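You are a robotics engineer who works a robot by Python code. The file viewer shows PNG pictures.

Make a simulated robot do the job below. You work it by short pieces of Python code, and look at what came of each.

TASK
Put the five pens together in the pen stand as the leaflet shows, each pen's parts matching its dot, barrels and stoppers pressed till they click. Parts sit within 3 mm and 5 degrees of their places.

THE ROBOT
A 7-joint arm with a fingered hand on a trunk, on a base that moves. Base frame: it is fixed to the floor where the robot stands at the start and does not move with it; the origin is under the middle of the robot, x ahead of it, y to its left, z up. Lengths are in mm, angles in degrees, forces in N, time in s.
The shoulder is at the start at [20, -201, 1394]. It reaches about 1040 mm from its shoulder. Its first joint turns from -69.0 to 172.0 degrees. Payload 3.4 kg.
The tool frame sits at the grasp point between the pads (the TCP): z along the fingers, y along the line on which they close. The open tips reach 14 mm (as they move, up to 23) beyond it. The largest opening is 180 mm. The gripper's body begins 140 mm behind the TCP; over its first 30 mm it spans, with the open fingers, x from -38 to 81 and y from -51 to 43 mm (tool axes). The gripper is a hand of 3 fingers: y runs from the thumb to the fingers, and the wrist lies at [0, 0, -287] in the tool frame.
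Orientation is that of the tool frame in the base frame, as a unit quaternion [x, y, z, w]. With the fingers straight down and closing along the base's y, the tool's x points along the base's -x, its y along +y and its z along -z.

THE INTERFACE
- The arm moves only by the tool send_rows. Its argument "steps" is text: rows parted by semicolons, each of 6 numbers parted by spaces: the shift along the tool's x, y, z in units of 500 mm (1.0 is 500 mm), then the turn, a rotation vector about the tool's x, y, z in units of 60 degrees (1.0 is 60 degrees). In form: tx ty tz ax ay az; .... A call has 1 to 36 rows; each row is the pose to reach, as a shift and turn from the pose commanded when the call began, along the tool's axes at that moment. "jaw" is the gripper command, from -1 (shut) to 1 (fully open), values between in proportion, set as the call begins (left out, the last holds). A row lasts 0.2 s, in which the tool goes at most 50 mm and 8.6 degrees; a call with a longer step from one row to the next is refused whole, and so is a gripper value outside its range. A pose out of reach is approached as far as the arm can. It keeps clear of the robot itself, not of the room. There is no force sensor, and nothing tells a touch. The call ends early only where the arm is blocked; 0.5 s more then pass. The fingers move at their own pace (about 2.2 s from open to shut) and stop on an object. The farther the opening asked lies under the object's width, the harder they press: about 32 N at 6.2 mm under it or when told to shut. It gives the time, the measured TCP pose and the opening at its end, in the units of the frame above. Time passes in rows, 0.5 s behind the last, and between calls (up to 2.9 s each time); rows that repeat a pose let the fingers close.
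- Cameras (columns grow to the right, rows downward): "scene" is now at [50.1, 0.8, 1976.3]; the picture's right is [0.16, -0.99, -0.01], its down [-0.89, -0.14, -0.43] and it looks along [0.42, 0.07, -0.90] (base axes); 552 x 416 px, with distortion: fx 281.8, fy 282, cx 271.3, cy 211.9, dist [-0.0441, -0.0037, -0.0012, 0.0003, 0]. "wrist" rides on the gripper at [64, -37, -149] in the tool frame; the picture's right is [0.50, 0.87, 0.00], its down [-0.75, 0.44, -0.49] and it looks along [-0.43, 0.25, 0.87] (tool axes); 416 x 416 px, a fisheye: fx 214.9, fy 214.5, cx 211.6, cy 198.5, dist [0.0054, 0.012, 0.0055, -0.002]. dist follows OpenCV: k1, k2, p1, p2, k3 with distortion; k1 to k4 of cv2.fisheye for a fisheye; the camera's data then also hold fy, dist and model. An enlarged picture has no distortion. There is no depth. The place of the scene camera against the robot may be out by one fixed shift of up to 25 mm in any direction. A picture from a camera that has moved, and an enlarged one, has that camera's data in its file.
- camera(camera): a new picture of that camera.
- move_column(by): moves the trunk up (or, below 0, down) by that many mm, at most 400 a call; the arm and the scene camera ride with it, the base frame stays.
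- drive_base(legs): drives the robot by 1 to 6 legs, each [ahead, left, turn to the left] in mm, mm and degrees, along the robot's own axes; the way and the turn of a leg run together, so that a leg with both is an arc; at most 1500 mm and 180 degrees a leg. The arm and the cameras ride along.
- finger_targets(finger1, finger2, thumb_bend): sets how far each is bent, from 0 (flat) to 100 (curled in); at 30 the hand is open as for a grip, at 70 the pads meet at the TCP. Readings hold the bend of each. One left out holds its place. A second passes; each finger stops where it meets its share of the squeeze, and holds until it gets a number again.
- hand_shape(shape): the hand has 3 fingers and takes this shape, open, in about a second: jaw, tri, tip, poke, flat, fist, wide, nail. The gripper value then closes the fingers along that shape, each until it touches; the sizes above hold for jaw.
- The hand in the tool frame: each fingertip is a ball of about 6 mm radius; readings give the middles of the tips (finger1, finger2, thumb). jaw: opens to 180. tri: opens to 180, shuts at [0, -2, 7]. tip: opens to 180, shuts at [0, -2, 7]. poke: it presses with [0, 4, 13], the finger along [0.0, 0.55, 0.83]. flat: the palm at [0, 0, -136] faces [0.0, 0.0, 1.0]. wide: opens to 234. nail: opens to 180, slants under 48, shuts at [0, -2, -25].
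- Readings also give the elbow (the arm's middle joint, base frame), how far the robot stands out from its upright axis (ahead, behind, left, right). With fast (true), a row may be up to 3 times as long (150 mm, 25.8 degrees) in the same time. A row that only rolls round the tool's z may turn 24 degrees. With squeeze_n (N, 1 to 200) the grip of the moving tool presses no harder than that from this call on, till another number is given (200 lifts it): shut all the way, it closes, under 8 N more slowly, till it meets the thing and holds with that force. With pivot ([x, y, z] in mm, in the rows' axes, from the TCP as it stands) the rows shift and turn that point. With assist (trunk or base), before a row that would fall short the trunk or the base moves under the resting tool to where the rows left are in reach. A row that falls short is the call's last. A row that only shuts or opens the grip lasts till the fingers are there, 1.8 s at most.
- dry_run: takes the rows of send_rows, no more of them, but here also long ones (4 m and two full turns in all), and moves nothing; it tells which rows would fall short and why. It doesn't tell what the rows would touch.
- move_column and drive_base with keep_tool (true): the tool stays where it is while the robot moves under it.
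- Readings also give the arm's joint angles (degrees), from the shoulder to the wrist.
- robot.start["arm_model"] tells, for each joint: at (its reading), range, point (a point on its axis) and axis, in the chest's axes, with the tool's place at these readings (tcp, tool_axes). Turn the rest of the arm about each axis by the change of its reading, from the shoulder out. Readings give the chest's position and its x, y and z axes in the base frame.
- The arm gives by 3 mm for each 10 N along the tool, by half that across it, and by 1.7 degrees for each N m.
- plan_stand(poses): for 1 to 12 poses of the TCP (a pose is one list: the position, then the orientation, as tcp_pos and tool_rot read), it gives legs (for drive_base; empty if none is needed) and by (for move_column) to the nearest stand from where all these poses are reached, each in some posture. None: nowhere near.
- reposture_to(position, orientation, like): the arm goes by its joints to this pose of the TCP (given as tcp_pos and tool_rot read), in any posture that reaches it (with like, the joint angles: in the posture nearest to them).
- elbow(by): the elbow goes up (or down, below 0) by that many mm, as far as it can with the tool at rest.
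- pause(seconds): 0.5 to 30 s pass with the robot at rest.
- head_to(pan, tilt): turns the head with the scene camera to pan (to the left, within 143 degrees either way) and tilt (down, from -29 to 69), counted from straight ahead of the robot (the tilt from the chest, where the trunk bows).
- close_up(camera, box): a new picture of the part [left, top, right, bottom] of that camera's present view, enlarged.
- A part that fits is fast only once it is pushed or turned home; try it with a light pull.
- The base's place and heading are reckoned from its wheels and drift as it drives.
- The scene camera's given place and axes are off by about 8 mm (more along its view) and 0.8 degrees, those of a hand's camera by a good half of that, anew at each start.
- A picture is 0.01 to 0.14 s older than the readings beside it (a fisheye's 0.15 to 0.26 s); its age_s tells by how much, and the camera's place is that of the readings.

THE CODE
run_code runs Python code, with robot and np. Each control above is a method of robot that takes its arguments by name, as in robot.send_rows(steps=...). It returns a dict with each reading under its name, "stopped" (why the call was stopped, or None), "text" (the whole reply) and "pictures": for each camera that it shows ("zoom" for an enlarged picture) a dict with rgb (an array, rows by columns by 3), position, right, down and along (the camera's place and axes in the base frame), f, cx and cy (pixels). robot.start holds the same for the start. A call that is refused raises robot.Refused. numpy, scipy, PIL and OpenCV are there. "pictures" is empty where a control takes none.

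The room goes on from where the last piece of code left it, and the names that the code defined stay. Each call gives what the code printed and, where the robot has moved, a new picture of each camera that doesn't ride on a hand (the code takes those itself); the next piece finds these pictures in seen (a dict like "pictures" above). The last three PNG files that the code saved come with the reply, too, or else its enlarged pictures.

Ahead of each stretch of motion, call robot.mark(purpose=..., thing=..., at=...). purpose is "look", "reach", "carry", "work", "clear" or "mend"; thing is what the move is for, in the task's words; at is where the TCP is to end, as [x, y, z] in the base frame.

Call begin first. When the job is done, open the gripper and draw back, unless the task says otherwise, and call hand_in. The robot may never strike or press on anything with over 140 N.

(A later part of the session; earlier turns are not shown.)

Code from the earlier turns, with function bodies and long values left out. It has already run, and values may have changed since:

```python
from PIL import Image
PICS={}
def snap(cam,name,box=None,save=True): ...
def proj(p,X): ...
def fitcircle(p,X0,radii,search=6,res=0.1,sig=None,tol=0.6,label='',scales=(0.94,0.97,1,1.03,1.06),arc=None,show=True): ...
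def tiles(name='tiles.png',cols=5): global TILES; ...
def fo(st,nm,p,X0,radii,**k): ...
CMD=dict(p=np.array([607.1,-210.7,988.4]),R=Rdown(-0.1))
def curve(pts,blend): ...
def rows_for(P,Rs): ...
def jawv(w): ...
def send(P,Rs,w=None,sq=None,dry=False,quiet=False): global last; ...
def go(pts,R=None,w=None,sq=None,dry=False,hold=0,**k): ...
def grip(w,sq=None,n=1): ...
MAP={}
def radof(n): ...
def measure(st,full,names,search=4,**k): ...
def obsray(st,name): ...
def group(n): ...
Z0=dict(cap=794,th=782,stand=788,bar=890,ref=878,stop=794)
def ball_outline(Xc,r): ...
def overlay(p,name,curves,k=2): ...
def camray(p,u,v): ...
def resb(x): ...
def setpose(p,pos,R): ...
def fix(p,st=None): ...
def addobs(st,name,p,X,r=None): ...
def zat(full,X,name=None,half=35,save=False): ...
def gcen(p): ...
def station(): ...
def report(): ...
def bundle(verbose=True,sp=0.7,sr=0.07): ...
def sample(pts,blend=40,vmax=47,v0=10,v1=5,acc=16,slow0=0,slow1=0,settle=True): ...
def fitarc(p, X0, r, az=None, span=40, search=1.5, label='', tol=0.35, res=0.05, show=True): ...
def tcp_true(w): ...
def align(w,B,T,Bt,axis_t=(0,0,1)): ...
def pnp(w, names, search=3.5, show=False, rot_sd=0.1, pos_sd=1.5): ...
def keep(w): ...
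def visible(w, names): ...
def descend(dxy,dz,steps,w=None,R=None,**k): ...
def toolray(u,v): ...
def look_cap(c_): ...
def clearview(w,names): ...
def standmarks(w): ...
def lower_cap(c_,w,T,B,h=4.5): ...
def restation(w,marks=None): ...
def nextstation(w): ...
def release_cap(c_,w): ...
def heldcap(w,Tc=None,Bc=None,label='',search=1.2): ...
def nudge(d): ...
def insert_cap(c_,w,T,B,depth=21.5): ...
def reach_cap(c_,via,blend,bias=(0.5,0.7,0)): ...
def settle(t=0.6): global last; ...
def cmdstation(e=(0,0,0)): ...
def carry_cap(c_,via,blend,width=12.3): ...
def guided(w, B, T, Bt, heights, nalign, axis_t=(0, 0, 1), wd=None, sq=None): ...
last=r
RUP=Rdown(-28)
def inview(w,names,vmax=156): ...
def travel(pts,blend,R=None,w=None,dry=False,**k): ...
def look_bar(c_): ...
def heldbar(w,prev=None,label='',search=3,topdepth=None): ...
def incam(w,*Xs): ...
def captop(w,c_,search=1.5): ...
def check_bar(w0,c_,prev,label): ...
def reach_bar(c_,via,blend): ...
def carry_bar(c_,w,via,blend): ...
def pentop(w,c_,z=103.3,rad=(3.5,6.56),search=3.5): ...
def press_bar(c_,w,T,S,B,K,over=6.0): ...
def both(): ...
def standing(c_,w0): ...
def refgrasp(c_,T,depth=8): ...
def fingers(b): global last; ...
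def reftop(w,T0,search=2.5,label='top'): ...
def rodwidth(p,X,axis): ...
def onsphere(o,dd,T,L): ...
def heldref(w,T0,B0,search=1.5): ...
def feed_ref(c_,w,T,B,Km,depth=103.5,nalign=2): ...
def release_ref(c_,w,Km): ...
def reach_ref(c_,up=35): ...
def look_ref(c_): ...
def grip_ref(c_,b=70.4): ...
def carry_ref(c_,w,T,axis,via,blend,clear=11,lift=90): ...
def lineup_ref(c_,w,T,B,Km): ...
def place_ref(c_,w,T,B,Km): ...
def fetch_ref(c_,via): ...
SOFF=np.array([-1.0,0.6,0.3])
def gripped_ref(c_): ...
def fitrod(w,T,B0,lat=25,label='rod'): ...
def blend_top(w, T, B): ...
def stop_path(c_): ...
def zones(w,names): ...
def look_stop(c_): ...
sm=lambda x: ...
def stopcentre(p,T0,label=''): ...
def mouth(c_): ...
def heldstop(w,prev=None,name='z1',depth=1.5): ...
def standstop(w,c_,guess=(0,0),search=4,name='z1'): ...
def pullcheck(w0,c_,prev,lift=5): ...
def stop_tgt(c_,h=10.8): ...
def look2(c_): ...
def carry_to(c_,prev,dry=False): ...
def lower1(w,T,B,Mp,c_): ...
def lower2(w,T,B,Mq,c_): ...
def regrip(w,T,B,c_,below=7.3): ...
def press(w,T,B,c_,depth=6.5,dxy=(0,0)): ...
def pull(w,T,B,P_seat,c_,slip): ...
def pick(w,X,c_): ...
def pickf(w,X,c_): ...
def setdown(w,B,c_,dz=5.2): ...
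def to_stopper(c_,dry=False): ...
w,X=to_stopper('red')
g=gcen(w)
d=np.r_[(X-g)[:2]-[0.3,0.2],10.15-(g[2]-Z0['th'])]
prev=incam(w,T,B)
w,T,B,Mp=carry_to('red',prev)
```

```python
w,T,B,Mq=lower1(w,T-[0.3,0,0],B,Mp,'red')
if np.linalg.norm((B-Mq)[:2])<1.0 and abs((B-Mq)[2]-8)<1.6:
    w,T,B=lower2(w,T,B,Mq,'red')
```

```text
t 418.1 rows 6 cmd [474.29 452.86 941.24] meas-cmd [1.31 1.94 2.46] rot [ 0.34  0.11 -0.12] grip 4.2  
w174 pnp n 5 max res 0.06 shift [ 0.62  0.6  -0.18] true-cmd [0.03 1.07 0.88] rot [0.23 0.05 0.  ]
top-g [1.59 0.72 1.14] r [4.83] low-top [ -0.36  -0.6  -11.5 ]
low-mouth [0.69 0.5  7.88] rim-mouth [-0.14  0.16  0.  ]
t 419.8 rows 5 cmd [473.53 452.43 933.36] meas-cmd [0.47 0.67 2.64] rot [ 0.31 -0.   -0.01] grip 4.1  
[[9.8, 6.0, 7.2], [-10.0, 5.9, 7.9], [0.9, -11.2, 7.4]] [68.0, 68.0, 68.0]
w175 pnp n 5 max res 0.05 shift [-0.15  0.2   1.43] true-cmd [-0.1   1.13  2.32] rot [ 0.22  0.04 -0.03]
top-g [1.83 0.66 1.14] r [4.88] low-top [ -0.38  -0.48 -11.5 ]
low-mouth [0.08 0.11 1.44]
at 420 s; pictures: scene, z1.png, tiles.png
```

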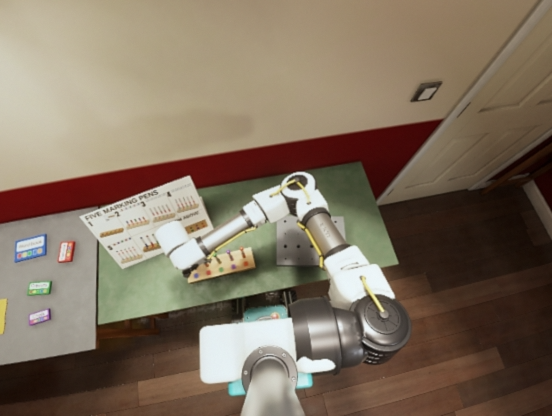

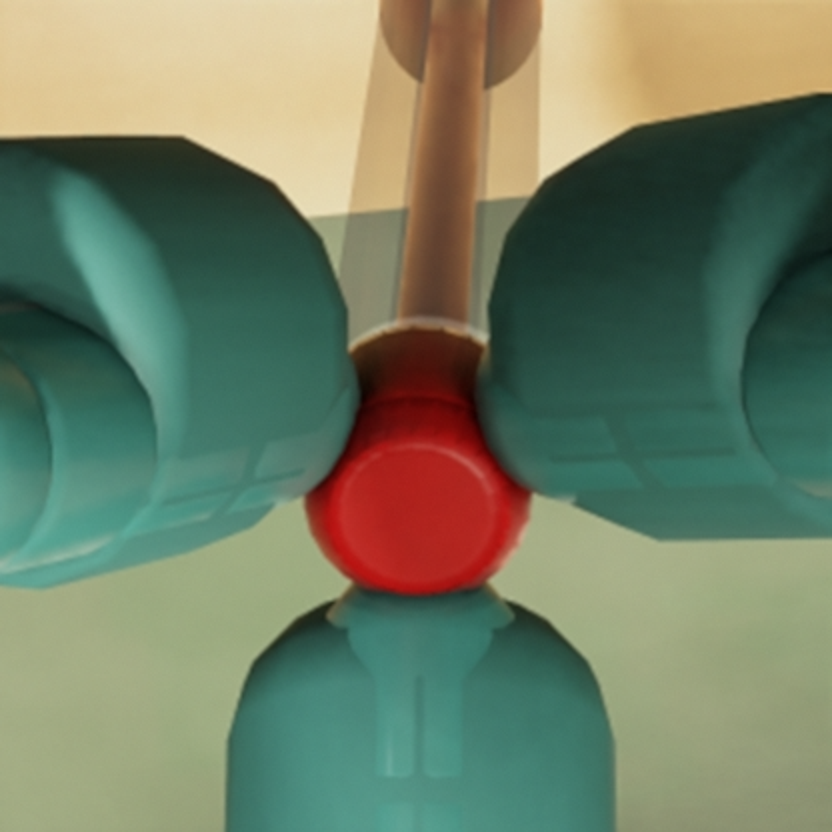

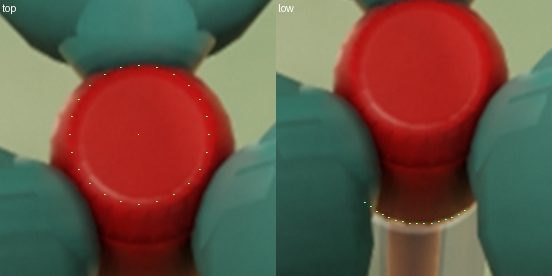

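```python
w,T,B,P_seat=press(w,T,B,'red',depth=4.6,dxy=(0,-0.4))
```

```text
t 420.9 rows 4 cmd [473.53 450.65 928.76] meas-cmd [0.37 2.25 5.04] rot [ 0.31 -0.   -0.01] grip 3.8  
[[9.8, 6.0, 7.2], [-10.0, 5.9, 7.9], [0.9, -11.2, 7.4]] [68.0, 68.0, 68.0]
w176 pnp n 5 max res 0.02 shift [0.14 0.46 1.98] true-cmd [0.05 1.46 4.32] rot [0.29 0.   0.  ]
top-mouth [ 0.17 -1.08 11.5 ] [4.91] low-top [ -0.54   0.5  -11.5 ] top-g [ 2.14 -0.17  2.3 ]
at 421 s; pictures: scene, z1.png, tiles.png
```

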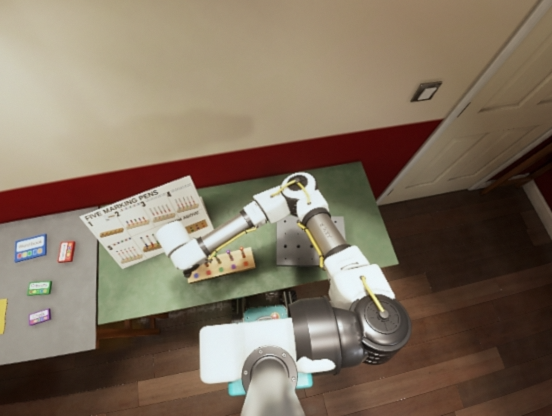

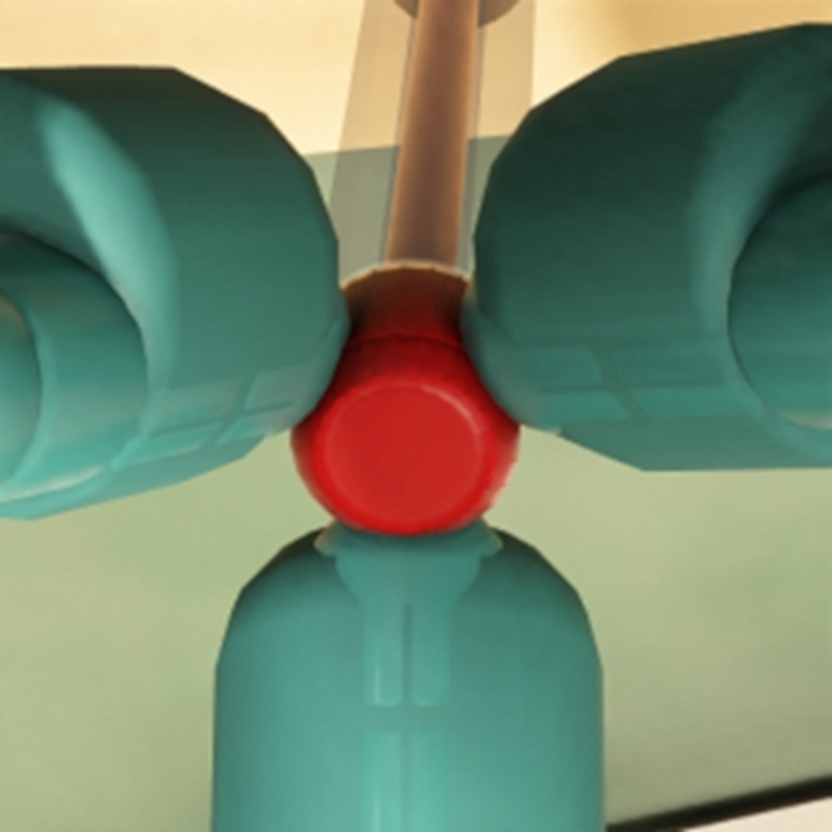

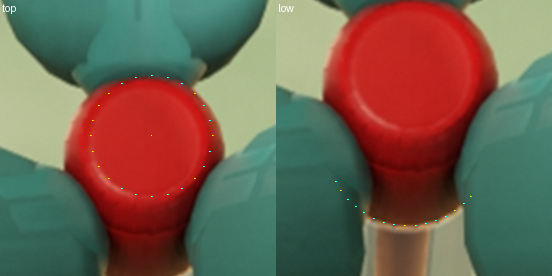

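```python
w,T,B,S=pull(w,T,B,P_seat,'red',0.6)
```

```text
t 421.9 rows 5 cmd [473.53 452.03 937.76] meas-cmd [1.27 1.47 1.34] rot [ 0.34  0.11 -0.12] grip 3.8  
[[10.5, 5.9, 7.9], [-10.0, 5.9, 7.9], [0.9, -11.2, 7.4]] [68.0, 68.0, 68.0]
w177 pnp n 5 max res 0.08 shift [-0.68 -0.55 -4.77] true-cmd [-0.72  0.93 -0.5 ] rot [ 0.2   0.11 -0.02]
top-g [1.55 0.49 2.3 ] r [4.54] low-top [  0.12  -0.18 -11.5 ]
low-mouth [-1.09  0.24  4.18] sleeve-K (if lifted) [-1.31 -0.18 31.35] cap-K (if lifted) [-1.14 -0.35  5.  ]
at 422 s; pictures: scene, z1.png, z2.png, tiles.png
```

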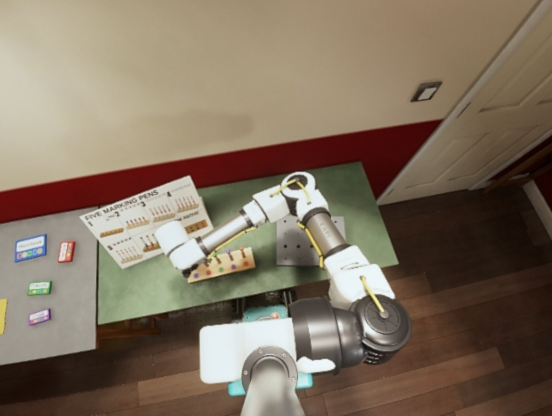

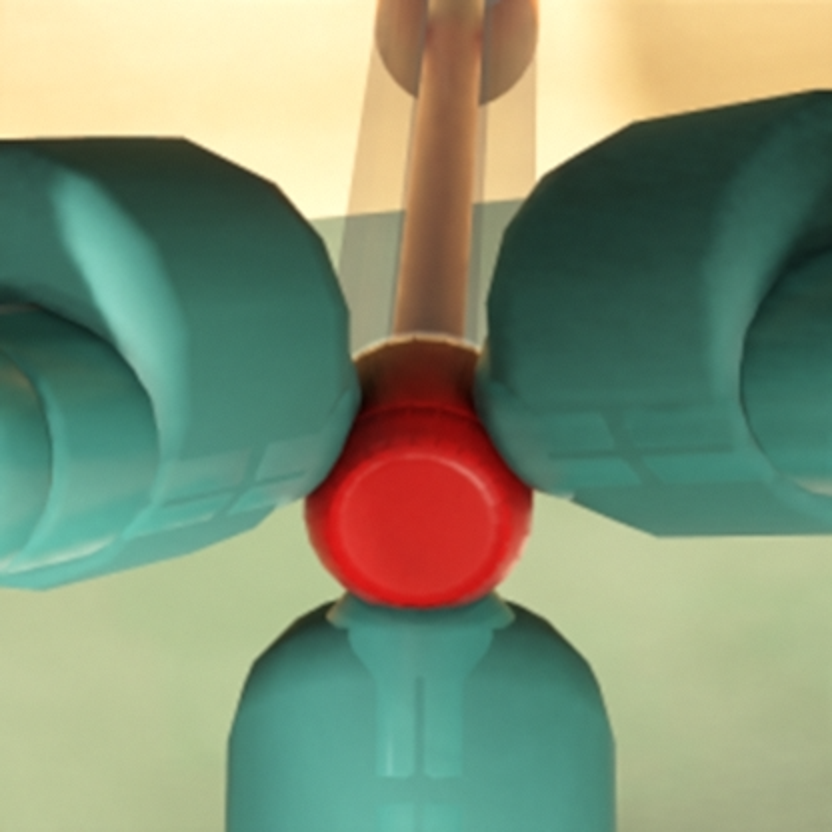

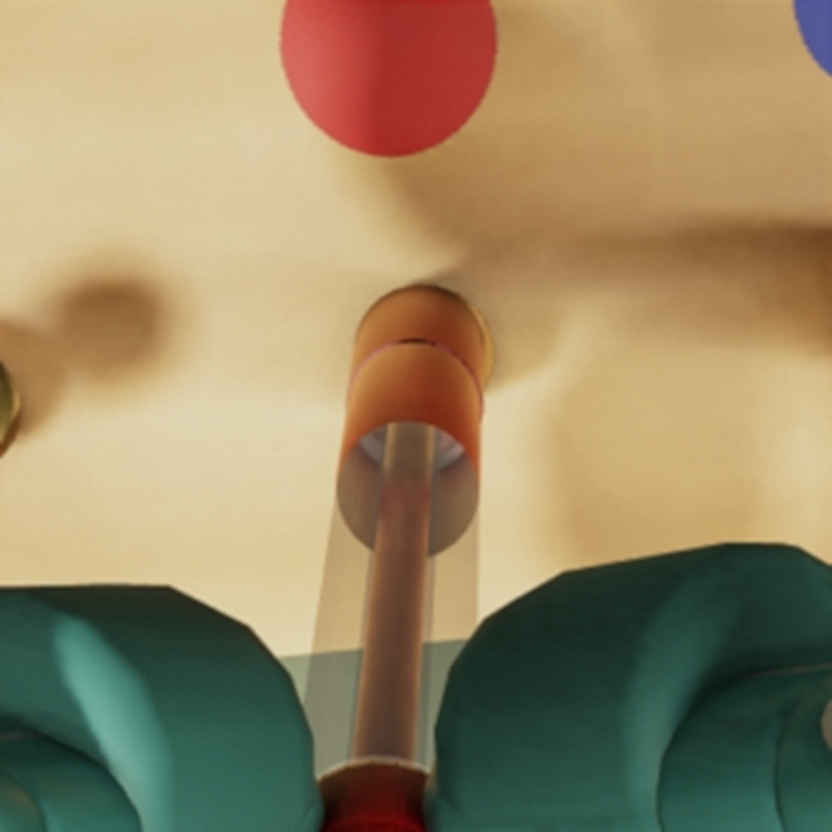

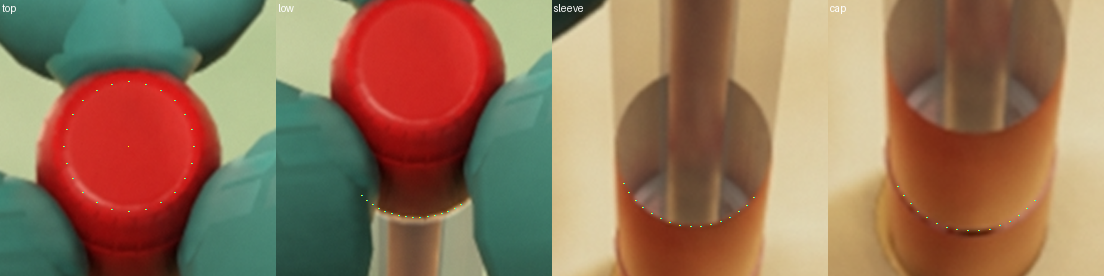

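```python
w=setdown(w,B,'red',dz=5.7)
```

```text
t 422.8 rows 3 cmd [474.62 451.79 932.06] meas-cmd [0.08 2.71 3.04] rot [ 0.34  0.11 -0.01] grip 3.8  
t 424.0 bend [64.0, 64.0, 64.0] tips [[17.2, 9.4, 6.7], [-16.5, 8.7, 6.2], [0.0, -20.0, 6.7]] radii [19.6 18.7 20. ] grip 18.7 None
w178 pnp n 5 max res 0.03 shift [0.1  0.76 1.95] true-cmd [-0.58  1.52  1.47] rot [ 0.18  0.03 -0.02]
top-mouth [ 1.07  0.24 11.5 ] [4.83] low-top [ -0.36  -0.2  -11.5 ] top-g [ 2.59 -0.03  1.84]
at 424 s; pictures: scene, z1.png, tiles.png
```

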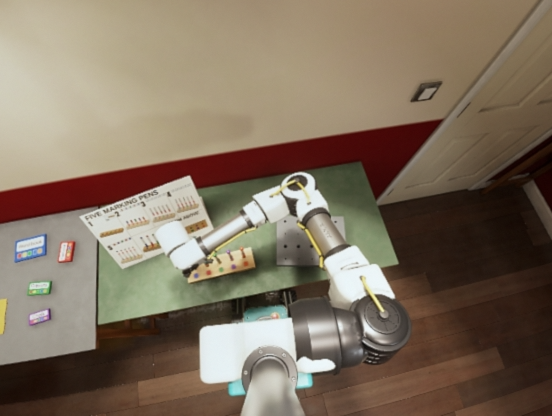

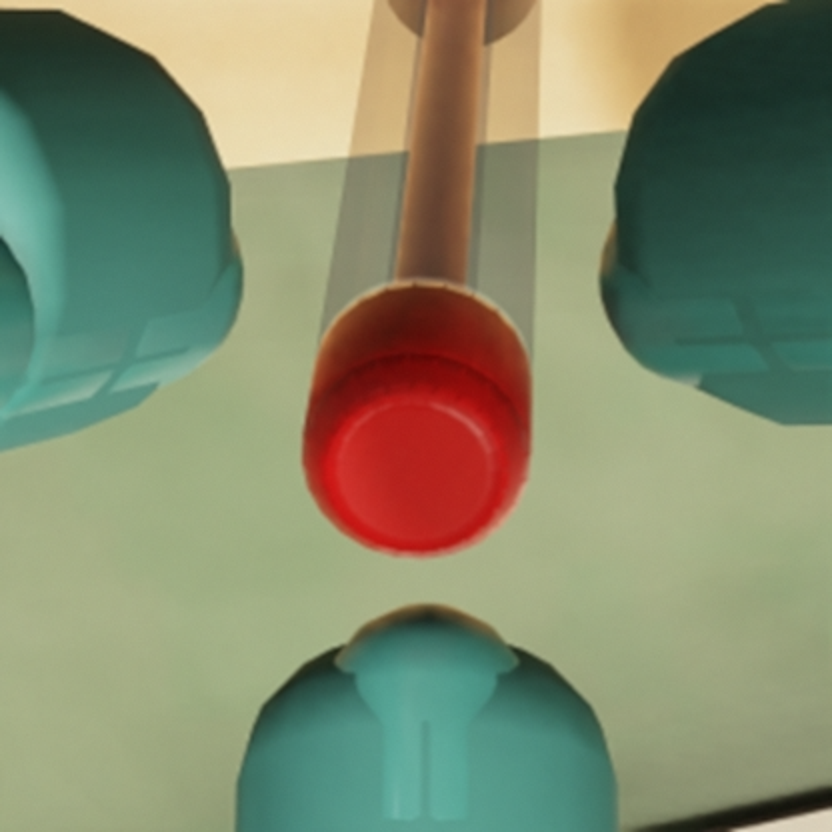

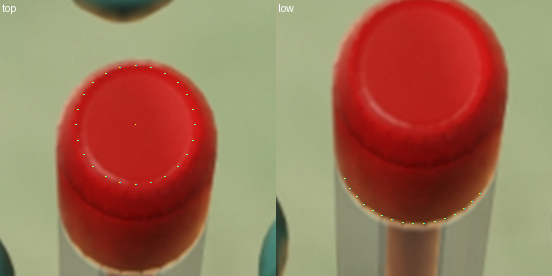

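```python
end=np.array([535,385,1070.]); p0=CMD['p'].copy()
r=travel([p0+[0,0,45],end],[20],R=RUP,dry=True)
if 'every row is in reach' in r['text']:
    robot.mark(purpose='clear',thing='pens in the pen stand',at=[535,385,1070])
    send([p0+[0,0,z] for z in (6,18,36,52)],[CMD['R']]*4)
    go([end],R=RUP,w=180,sq=200,v0=14,v1=6,vmax=16,settle=False); settle(0.6)
    print(last['grip_width'],last['shape'])
    snap('wrist','w0'); snap('scene','l1',[178,236,264,300])
```

```text
every row is in reach
fingertips at the last pose, as now bent (base frame): [[526.0, 403.0, 1063.0], [556.0, 387.0, 1064.0], [526.0, 369.0, 1064.0]]
t 425.3 rows 4 cmd [474.62 451.79 984.06] meas-cmd [1.18 1.21 2.94] rot [ 0.45  0.08 -0.01] grip 19.3  
t 427.6 rows 9 cmd [ 535.  385. 1070.] meas-cmd [-0.5  1.8  0.8] rot [ 0.19  0.31 -0.02] grip 179.3  
179.3 jaw
at 428 s; pictures: scene, w0.png, l1.png
```

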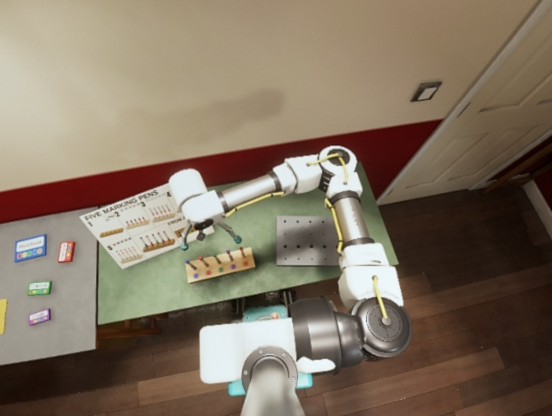

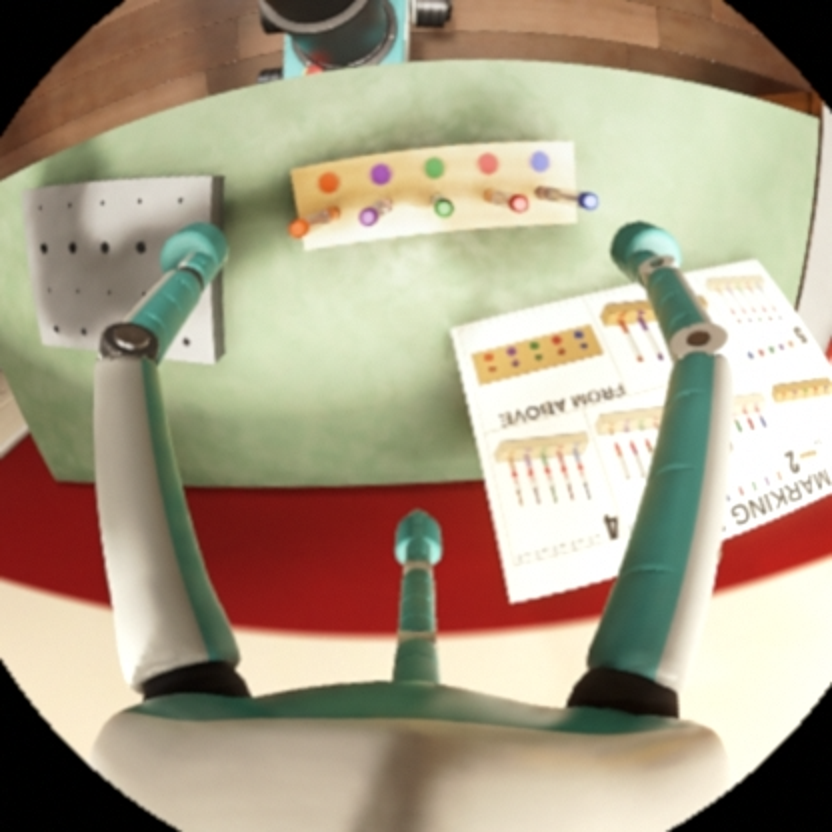

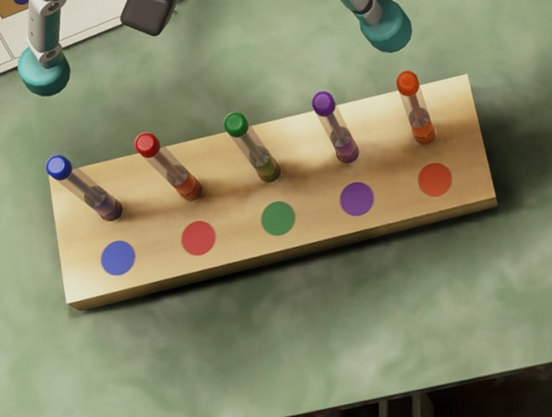

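```python
w=cmdstation(SOFF); pnp(w,['dot_'+c for c in ('blue','red','green','purple','orange')],rot_sd=0.2,pos_sd=2,search=4)
for c_ in ('blue','red','green','purple','orange'):
    M=mouth(c_); T0=M+[0,0,8.5]; p=zat(w,T0,half=20)
    f=fitcircle(p,T0,[6.45],search=5,tol=0.4,res=0.05,scales=(1,),label=c_)
    d=(f['X']-T0)[:2]; print(c_,'top off',d.round(2),'lean deg',round(float(np.degrees(np.linalg.norm(d)/148)),2),f['r'].round(2))
tiles()
snap('wrist','z1',[140,45,250,155]); snap('wrist','z2',[205,45,315,155]);
```

```text
w179 pnp n 5 max res 0.1 shift [0.28 0.82 1.16] true-cmd [-0.62  1.18  1.5 ] rot [-0.14  0.26  0.06]
blue top off [-0.5  -2.67] lean deg 1.05 [6.37]
red top off [-0.06 -1.1 ] lean deg 0.43 [6.44]
green top off [-0.44 -0.26] lean deg 0.2 [6.62]
purple top off [-0.37 -0.7 ] lean deg 0.31 [6.67]
orange top off [-0.22  0.12] lean deg 0.1 [6.41]
at 428 s; pictures: tiles.png, z1.png, z2.png
```

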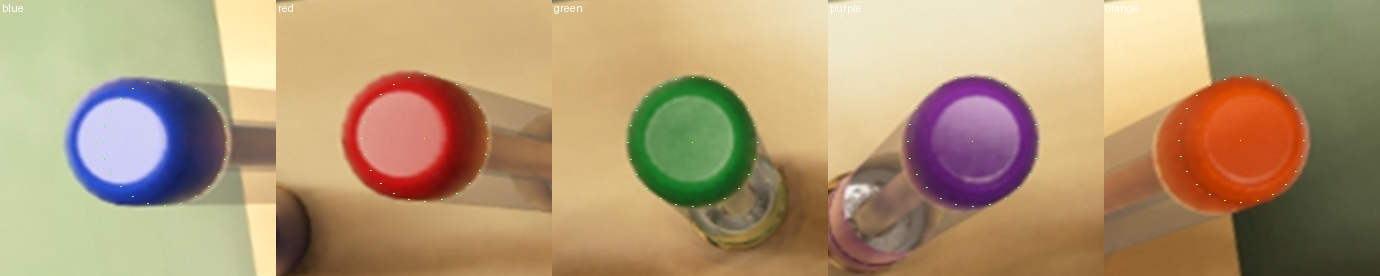

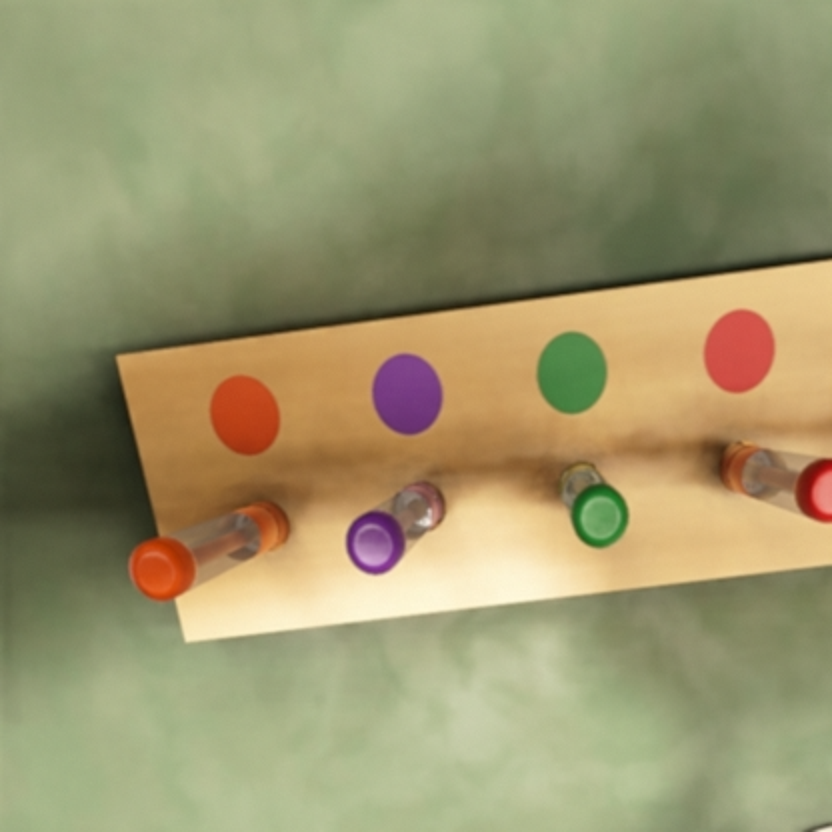

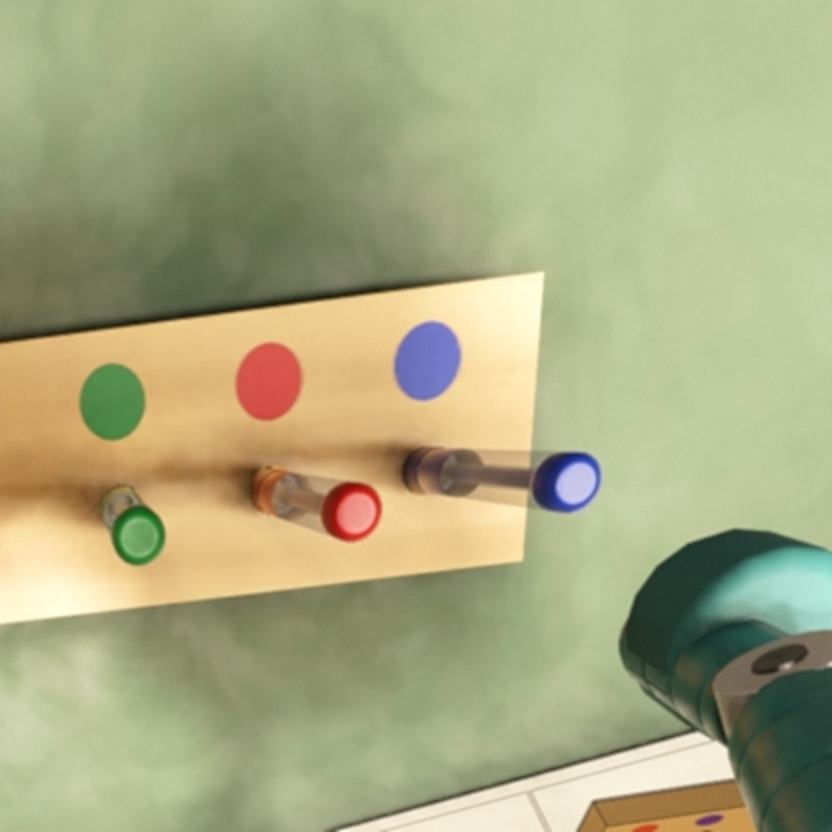

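```python
snap('scene','l2',[183,254,223,284]); snap('scene','l3',[214,245,254,275])
# earlier hand-camera picture that shows the sleeves from the side
im=Image.fromarray(PICS['w151']['rgb']) if False else None
def side(st,c_):
    q=PICS[st]; u,v=proj(q,MAP['hole_'+c_]+[0,0,25])[0]; return Image.fromarray(q['rgb']).crop((int(u-22),int(v-22),int(u+22),int(v+22))).resize((300,300),Image.BICUBIC)
o=Image.new('RGB',(1500,300))
for k,(st,c_) in enumerate((('w150','blue'),('w150','red'),('w150','green'),('w162','purple'),('w162','orange'))): o.paste(side(st,c_),(300*k,0))
o.save('sides.png')
```

```text
at 428 s; pictures: l2.png, l3.png, sides.png
```

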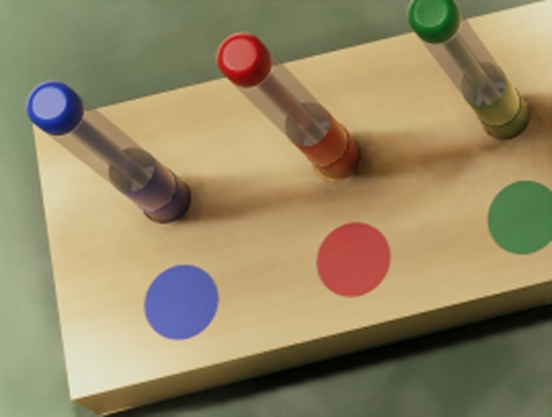

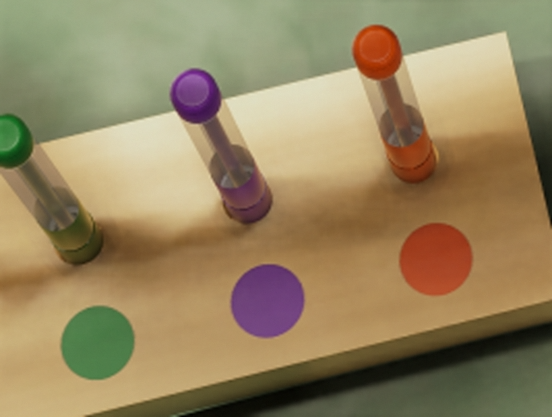

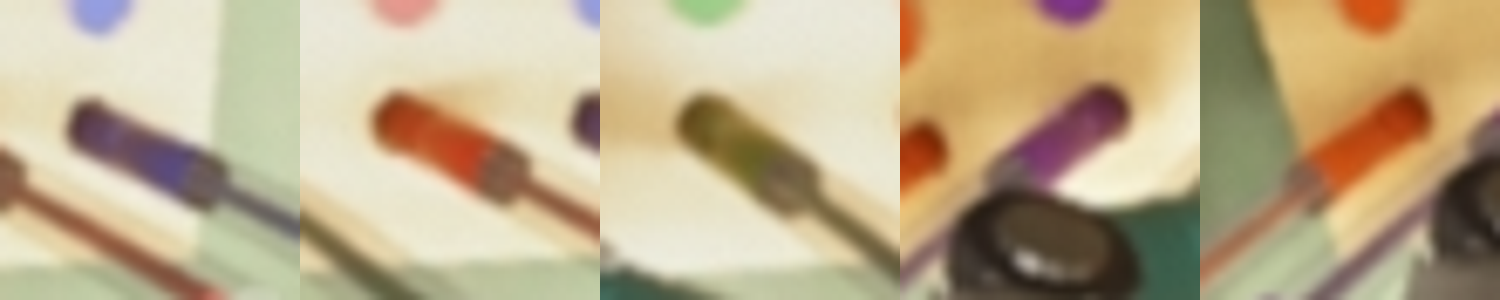

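Request:
hand_in()

```text
Handed in.
```

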